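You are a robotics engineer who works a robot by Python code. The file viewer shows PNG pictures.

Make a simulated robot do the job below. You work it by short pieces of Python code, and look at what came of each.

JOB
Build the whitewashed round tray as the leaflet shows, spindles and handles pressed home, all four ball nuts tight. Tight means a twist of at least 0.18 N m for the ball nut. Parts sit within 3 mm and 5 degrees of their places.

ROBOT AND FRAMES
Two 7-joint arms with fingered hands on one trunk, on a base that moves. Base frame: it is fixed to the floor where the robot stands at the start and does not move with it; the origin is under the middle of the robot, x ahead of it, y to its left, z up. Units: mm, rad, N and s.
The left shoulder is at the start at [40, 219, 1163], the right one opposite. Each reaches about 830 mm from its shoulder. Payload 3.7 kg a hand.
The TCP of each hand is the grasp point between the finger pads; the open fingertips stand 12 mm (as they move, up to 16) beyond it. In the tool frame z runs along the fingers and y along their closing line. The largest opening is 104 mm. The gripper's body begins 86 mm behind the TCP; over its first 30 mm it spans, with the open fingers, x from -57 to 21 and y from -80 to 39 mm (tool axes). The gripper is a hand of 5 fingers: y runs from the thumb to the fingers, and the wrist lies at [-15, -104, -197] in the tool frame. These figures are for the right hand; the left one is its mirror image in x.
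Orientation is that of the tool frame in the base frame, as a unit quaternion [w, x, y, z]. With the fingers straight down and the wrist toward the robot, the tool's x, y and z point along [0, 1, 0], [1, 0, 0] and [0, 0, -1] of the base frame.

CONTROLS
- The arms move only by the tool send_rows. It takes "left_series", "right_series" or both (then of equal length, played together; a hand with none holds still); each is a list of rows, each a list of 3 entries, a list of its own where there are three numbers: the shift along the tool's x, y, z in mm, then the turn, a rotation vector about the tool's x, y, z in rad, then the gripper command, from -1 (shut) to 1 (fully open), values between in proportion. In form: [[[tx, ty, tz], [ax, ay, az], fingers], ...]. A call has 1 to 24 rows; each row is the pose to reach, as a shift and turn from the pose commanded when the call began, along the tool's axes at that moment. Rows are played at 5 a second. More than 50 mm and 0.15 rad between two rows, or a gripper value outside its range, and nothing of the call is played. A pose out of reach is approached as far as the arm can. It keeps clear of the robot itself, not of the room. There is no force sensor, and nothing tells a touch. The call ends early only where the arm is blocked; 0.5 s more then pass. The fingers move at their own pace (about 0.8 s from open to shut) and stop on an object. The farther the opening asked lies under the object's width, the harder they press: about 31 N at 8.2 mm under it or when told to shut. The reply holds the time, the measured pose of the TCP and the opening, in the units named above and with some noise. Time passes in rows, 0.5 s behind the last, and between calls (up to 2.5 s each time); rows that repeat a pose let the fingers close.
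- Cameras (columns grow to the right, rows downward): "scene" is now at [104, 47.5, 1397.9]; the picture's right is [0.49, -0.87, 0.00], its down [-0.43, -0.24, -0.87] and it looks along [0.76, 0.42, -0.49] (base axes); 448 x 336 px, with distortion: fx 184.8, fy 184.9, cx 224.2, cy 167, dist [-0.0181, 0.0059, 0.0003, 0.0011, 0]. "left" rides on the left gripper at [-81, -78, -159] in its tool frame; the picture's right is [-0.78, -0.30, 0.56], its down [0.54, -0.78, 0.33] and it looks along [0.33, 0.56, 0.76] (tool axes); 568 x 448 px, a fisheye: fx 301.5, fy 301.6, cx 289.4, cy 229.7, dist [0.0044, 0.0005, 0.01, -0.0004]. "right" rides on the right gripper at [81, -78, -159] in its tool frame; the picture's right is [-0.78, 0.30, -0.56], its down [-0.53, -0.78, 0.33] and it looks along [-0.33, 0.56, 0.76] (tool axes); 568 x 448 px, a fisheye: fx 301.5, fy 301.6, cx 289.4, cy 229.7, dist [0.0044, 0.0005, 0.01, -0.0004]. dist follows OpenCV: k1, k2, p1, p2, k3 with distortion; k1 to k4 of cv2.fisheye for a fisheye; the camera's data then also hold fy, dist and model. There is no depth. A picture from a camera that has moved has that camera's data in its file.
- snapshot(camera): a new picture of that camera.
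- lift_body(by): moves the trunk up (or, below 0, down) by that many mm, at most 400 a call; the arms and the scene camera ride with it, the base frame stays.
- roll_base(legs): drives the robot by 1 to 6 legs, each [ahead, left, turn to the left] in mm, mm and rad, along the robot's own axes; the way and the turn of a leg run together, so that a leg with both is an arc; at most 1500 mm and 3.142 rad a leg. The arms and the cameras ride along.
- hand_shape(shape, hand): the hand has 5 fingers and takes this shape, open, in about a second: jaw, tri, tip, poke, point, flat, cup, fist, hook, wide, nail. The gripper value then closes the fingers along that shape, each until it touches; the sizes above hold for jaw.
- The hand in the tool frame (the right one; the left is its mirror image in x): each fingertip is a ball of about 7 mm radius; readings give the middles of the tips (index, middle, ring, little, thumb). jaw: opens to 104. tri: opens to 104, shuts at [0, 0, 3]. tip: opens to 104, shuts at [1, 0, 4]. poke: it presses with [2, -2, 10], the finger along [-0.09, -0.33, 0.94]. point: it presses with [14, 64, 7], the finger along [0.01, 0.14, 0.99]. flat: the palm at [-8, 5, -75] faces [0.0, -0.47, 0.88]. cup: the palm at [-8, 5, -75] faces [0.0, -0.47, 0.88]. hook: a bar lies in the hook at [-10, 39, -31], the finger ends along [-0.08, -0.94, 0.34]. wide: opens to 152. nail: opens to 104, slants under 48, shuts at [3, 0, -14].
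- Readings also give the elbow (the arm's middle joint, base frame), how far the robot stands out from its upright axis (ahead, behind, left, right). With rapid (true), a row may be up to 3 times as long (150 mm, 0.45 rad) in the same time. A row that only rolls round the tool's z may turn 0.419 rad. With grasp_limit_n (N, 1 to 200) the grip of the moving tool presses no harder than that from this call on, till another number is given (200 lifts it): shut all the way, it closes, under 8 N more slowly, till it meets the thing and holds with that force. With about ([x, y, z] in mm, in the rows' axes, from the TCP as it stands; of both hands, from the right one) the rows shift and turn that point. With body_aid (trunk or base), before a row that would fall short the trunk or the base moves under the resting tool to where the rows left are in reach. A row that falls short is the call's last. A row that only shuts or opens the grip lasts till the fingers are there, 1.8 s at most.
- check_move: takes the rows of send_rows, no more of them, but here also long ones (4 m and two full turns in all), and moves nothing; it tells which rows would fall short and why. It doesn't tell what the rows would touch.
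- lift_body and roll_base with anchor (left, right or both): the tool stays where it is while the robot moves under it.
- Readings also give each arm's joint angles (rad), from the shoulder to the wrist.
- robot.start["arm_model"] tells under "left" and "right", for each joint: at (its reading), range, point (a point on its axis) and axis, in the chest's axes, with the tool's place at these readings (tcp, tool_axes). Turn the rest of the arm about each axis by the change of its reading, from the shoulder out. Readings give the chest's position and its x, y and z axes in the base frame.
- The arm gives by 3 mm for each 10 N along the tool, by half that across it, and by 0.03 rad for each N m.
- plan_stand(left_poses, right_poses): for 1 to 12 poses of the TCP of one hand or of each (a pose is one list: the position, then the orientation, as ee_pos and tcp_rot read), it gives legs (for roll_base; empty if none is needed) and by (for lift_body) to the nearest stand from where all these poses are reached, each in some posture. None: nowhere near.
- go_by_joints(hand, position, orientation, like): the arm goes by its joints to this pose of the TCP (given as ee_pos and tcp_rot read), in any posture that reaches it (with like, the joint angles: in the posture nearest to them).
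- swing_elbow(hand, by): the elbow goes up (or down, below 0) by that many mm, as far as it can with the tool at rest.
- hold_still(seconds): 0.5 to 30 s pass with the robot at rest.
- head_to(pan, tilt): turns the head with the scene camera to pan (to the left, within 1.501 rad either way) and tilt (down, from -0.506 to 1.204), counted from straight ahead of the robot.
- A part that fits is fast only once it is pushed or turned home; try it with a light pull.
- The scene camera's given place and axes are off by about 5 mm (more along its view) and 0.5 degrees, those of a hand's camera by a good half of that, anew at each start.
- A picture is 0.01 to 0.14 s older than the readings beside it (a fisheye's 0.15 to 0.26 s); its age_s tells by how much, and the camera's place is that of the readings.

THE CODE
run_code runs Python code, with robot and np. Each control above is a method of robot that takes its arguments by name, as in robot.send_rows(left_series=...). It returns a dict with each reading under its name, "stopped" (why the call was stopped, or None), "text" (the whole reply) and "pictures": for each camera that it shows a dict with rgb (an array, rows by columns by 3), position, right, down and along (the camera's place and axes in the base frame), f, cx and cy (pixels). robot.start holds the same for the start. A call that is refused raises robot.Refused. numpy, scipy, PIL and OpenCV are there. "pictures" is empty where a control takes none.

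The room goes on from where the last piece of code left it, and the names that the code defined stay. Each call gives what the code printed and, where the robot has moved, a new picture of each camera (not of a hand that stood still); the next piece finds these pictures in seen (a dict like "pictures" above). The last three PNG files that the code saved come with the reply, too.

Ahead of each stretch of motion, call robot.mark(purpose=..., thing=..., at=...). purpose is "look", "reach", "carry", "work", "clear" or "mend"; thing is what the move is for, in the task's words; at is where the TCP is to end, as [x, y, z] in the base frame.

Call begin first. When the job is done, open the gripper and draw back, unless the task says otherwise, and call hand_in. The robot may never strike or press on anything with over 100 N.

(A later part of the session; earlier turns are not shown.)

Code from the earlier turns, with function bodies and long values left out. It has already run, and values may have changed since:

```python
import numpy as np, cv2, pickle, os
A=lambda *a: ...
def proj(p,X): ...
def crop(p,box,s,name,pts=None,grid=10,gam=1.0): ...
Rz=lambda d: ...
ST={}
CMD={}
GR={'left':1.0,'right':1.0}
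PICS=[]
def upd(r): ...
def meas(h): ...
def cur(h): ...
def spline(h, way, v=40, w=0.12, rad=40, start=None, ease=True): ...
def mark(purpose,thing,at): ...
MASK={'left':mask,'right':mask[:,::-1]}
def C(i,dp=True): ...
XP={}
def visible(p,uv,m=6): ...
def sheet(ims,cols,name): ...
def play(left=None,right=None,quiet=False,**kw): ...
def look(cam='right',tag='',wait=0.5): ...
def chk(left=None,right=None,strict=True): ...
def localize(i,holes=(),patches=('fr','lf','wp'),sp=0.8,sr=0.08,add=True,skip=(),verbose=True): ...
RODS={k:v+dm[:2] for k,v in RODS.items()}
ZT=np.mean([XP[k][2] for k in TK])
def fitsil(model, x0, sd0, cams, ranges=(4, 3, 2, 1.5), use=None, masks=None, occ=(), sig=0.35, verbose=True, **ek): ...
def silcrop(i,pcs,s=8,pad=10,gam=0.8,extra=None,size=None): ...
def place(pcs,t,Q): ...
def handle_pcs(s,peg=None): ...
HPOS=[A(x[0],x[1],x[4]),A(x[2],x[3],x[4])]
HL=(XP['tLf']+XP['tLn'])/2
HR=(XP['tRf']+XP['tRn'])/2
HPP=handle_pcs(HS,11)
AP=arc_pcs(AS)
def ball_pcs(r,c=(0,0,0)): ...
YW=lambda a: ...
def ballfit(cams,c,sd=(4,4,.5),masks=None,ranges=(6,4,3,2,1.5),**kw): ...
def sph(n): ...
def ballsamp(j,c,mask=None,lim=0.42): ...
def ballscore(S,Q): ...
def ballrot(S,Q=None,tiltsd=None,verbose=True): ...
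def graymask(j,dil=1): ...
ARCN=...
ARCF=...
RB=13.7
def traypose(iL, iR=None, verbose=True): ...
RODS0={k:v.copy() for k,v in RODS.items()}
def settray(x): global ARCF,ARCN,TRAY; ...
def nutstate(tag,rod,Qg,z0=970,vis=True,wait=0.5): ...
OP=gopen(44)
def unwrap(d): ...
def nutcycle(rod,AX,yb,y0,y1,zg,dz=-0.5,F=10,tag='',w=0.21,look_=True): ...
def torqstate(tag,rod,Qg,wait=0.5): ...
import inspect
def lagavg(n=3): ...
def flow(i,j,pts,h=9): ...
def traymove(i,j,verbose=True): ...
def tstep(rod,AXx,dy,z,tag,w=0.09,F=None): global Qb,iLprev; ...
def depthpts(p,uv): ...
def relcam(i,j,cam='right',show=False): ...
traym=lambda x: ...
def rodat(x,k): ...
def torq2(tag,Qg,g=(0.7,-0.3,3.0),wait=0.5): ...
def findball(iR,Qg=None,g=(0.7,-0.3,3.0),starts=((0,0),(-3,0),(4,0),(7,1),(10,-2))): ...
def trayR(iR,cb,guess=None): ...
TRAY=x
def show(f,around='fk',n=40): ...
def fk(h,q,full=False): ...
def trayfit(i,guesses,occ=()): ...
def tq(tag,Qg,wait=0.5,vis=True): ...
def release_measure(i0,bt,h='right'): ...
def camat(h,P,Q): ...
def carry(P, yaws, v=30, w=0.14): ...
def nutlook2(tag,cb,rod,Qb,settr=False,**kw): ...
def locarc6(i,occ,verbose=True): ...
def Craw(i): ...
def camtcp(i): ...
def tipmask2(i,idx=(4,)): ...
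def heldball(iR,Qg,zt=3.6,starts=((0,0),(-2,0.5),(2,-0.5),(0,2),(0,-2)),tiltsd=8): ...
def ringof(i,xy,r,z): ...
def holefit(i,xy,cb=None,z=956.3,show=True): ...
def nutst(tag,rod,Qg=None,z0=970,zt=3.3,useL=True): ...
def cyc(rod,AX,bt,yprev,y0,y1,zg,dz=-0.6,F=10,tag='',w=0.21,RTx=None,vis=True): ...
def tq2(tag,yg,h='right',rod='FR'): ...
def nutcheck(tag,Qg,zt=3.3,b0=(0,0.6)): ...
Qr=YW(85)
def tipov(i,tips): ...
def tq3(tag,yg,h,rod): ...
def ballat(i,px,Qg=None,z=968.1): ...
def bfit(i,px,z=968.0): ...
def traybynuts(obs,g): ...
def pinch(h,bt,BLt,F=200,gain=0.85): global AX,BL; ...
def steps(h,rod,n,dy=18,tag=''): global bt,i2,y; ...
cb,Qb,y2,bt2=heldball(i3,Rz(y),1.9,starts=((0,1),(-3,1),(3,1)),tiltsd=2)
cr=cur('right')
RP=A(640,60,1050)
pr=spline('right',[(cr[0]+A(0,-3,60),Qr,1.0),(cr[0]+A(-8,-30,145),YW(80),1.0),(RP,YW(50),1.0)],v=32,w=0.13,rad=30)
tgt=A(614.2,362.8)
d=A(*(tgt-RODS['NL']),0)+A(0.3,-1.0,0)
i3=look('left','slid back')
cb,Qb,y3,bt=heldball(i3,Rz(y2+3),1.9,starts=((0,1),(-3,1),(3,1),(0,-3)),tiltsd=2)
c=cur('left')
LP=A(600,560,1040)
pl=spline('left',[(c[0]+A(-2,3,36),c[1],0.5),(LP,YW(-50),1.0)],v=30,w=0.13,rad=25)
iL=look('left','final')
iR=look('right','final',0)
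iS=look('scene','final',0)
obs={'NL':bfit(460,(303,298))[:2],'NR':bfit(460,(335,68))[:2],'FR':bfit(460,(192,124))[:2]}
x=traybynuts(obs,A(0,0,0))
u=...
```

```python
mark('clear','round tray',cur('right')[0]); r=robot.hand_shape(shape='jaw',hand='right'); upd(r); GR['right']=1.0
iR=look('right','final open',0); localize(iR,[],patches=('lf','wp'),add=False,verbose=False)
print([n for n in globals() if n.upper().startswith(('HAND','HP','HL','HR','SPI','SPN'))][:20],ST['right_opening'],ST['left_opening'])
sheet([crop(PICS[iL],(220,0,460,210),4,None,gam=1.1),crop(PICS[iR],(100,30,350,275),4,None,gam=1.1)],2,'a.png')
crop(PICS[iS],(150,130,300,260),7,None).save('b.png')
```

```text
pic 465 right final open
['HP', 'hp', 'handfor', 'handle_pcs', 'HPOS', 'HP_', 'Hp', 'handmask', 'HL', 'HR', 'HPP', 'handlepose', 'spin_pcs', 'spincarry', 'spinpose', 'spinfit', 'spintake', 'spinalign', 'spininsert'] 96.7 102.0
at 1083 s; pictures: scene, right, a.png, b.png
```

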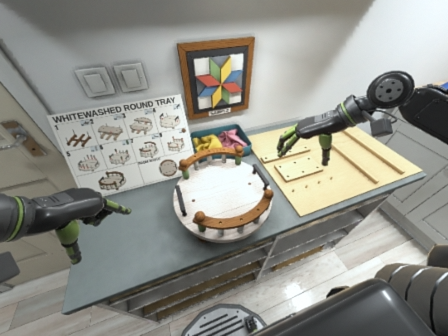

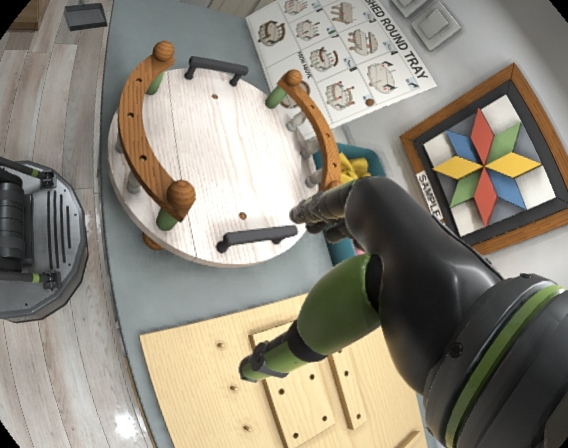

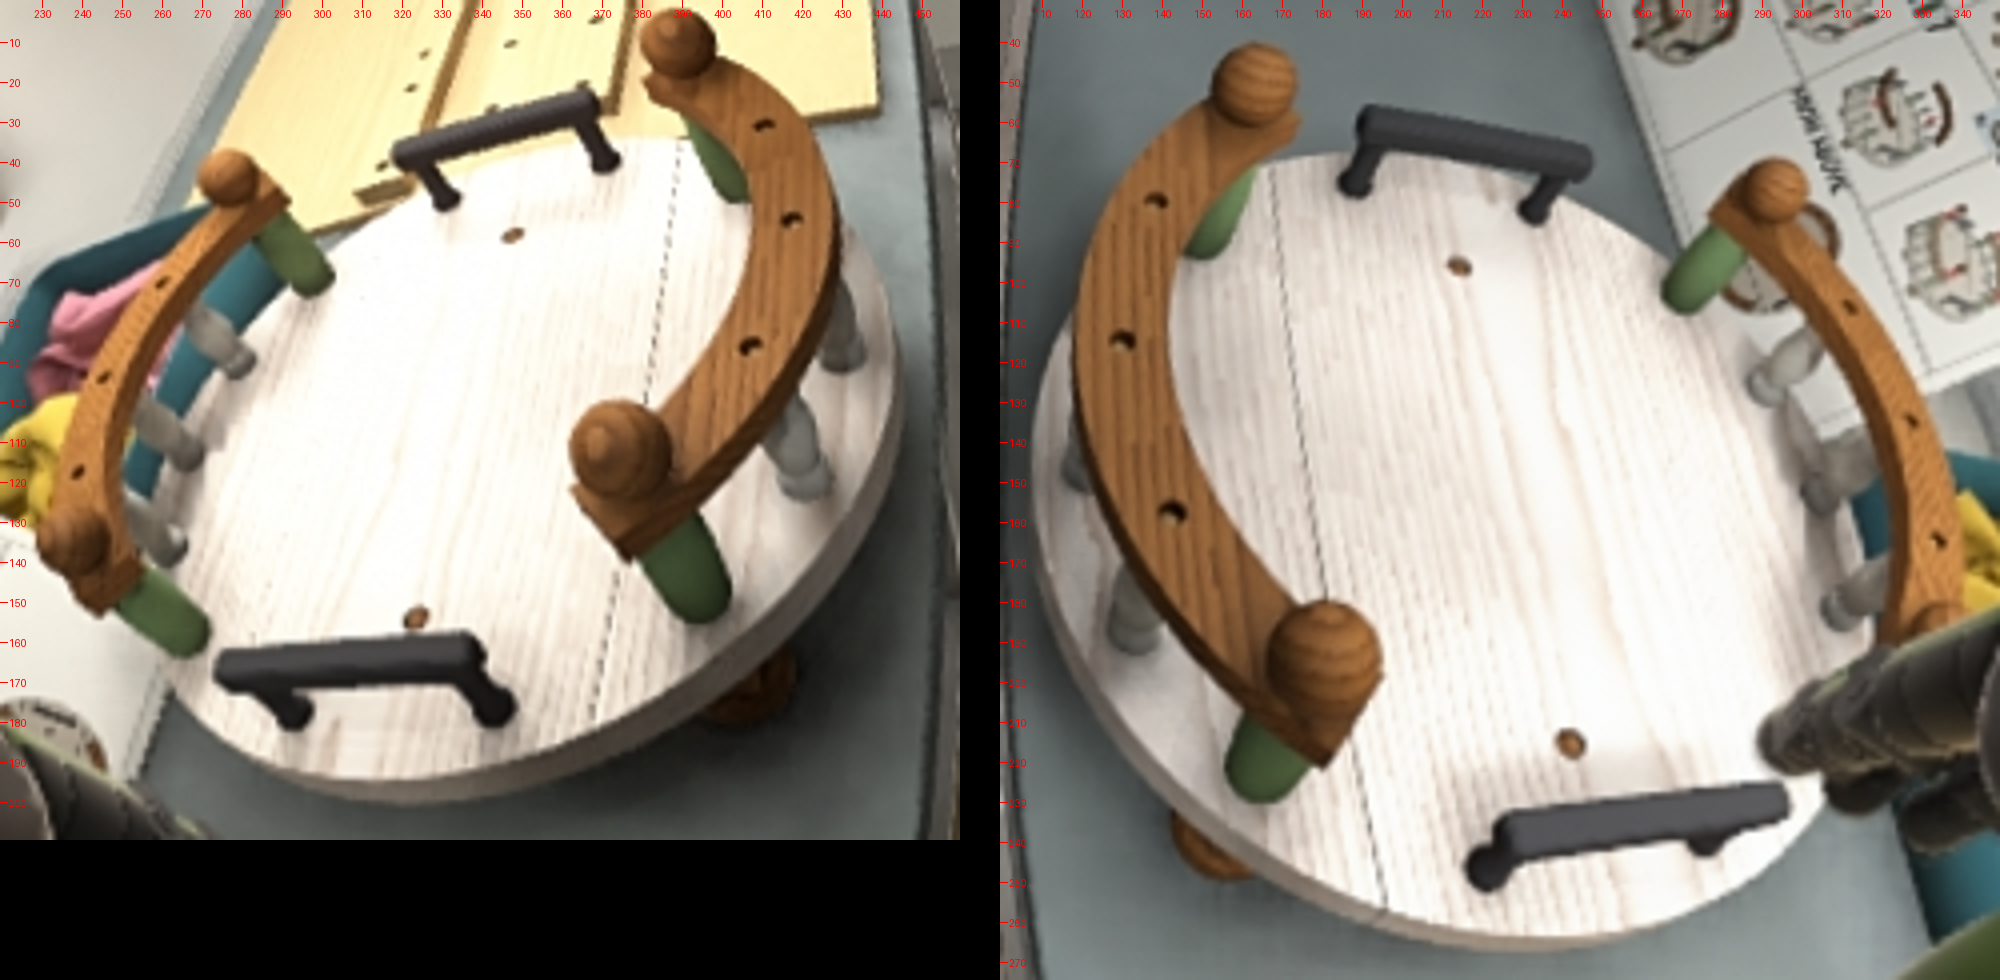

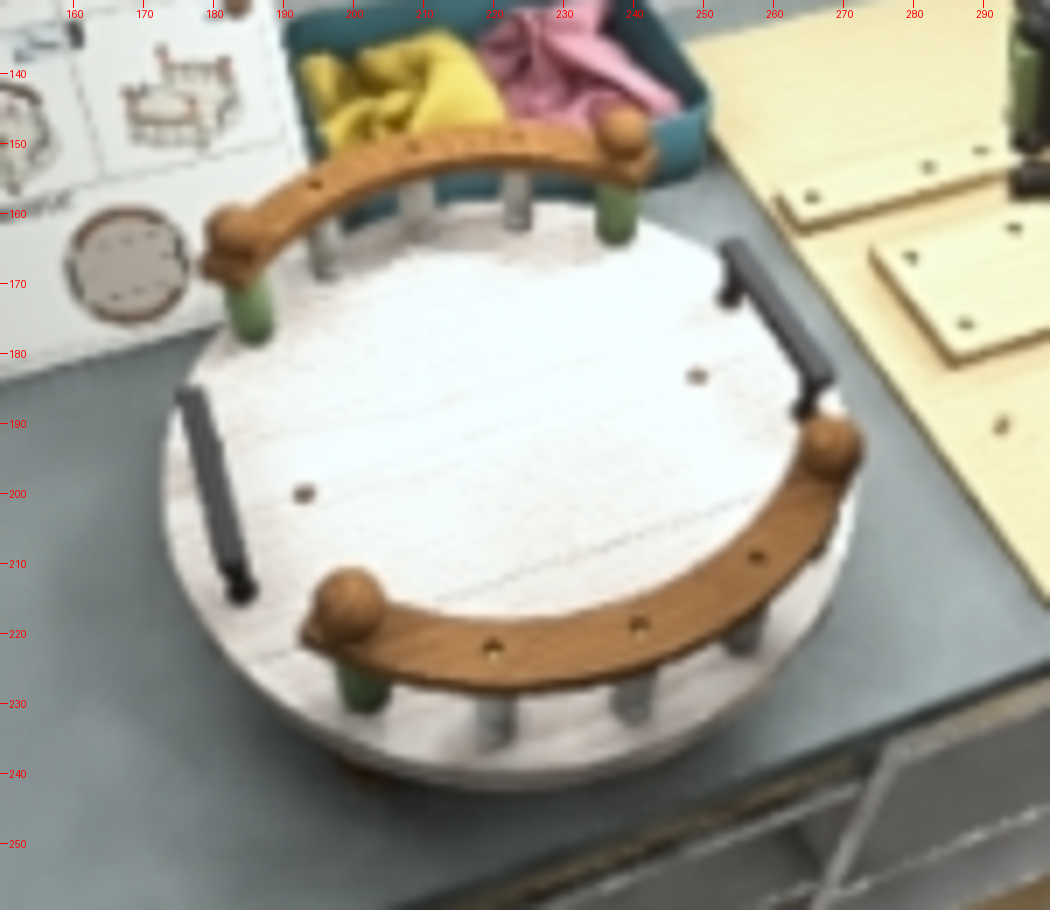

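```python
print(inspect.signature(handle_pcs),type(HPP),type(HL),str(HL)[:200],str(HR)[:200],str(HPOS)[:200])
for nm,a_,b_ in (('left handle near end',(337,164),(193,61)),('right handle near end',(364.5,26),(228,238))):
    pass
for k in RODS:
    cams=[C(j) for j in (462,463)]; b=ballfit(cams,A(*RODS[k],968),sd=(2,2,2),ranges=(3,2,1.5),verbose=False); print(k,b)
for nm,pose in (('near rail',ARCN),('far rail',ARCF)):
    r=fitsil(lambda x:place(AP,pose[0]+x,pose[1]),np.zeros(3),[2,2,2],[C(462),C(463)],ranges=(3,2,1.5),masks=[graymask(462,2),graymask(463,2)|MASK['right']],occ=sum([ball_pcs(RB+1,A(*RODS[k],968)) for k in RODS],[]),minG=5,verbose=False); print(nm,r)
try:
    hp_=HPP if isinstance(HPP,list) else handle_pcs()
    for sgn in (1,-1):
        best=None
        for dv in (118,124,130,136,142):
            P0=A(718.6+TRAY[0],262+TRAY[1]+sgn*dv,ZT)
            r=fitsil(lambda x:place(hp_,P0+x,Rz(TRAY[2])),np.zeros(3),[3,3,2],[C(462),C(465)],ranges=(4,3,2,1.5),minG=6,verbose=False)
            if r and (best is None or r[1].sum()<best[1].sum()): best=(P0+r[0],r[1])
        print('handle',best,np.concatenate(hp_).min(0),np.concatenate(hp_).max(0))
except Exception as e: print('handle fit',e)
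```

```text
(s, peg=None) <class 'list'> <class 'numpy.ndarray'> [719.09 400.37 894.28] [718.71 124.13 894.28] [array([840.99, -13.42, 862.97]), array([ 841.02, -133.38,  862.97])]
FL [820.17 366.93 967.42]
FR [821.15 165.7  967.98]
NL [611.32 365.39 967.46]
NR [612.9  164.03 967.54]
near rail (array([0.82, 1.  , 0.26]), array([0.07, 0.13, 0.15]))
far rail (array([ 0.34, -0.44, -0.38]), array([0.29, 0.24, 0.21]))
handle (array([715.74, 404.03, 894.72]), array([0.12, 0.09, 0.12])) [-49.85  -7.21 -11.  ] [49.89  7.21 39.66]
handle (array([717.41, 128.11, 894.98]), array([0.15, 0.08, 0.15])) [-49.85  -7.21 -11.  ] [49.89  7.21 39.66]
at 1083 s; pictures: none, as the robot has not moved
```

Request:
hand_in()

```text
Handed in.
```

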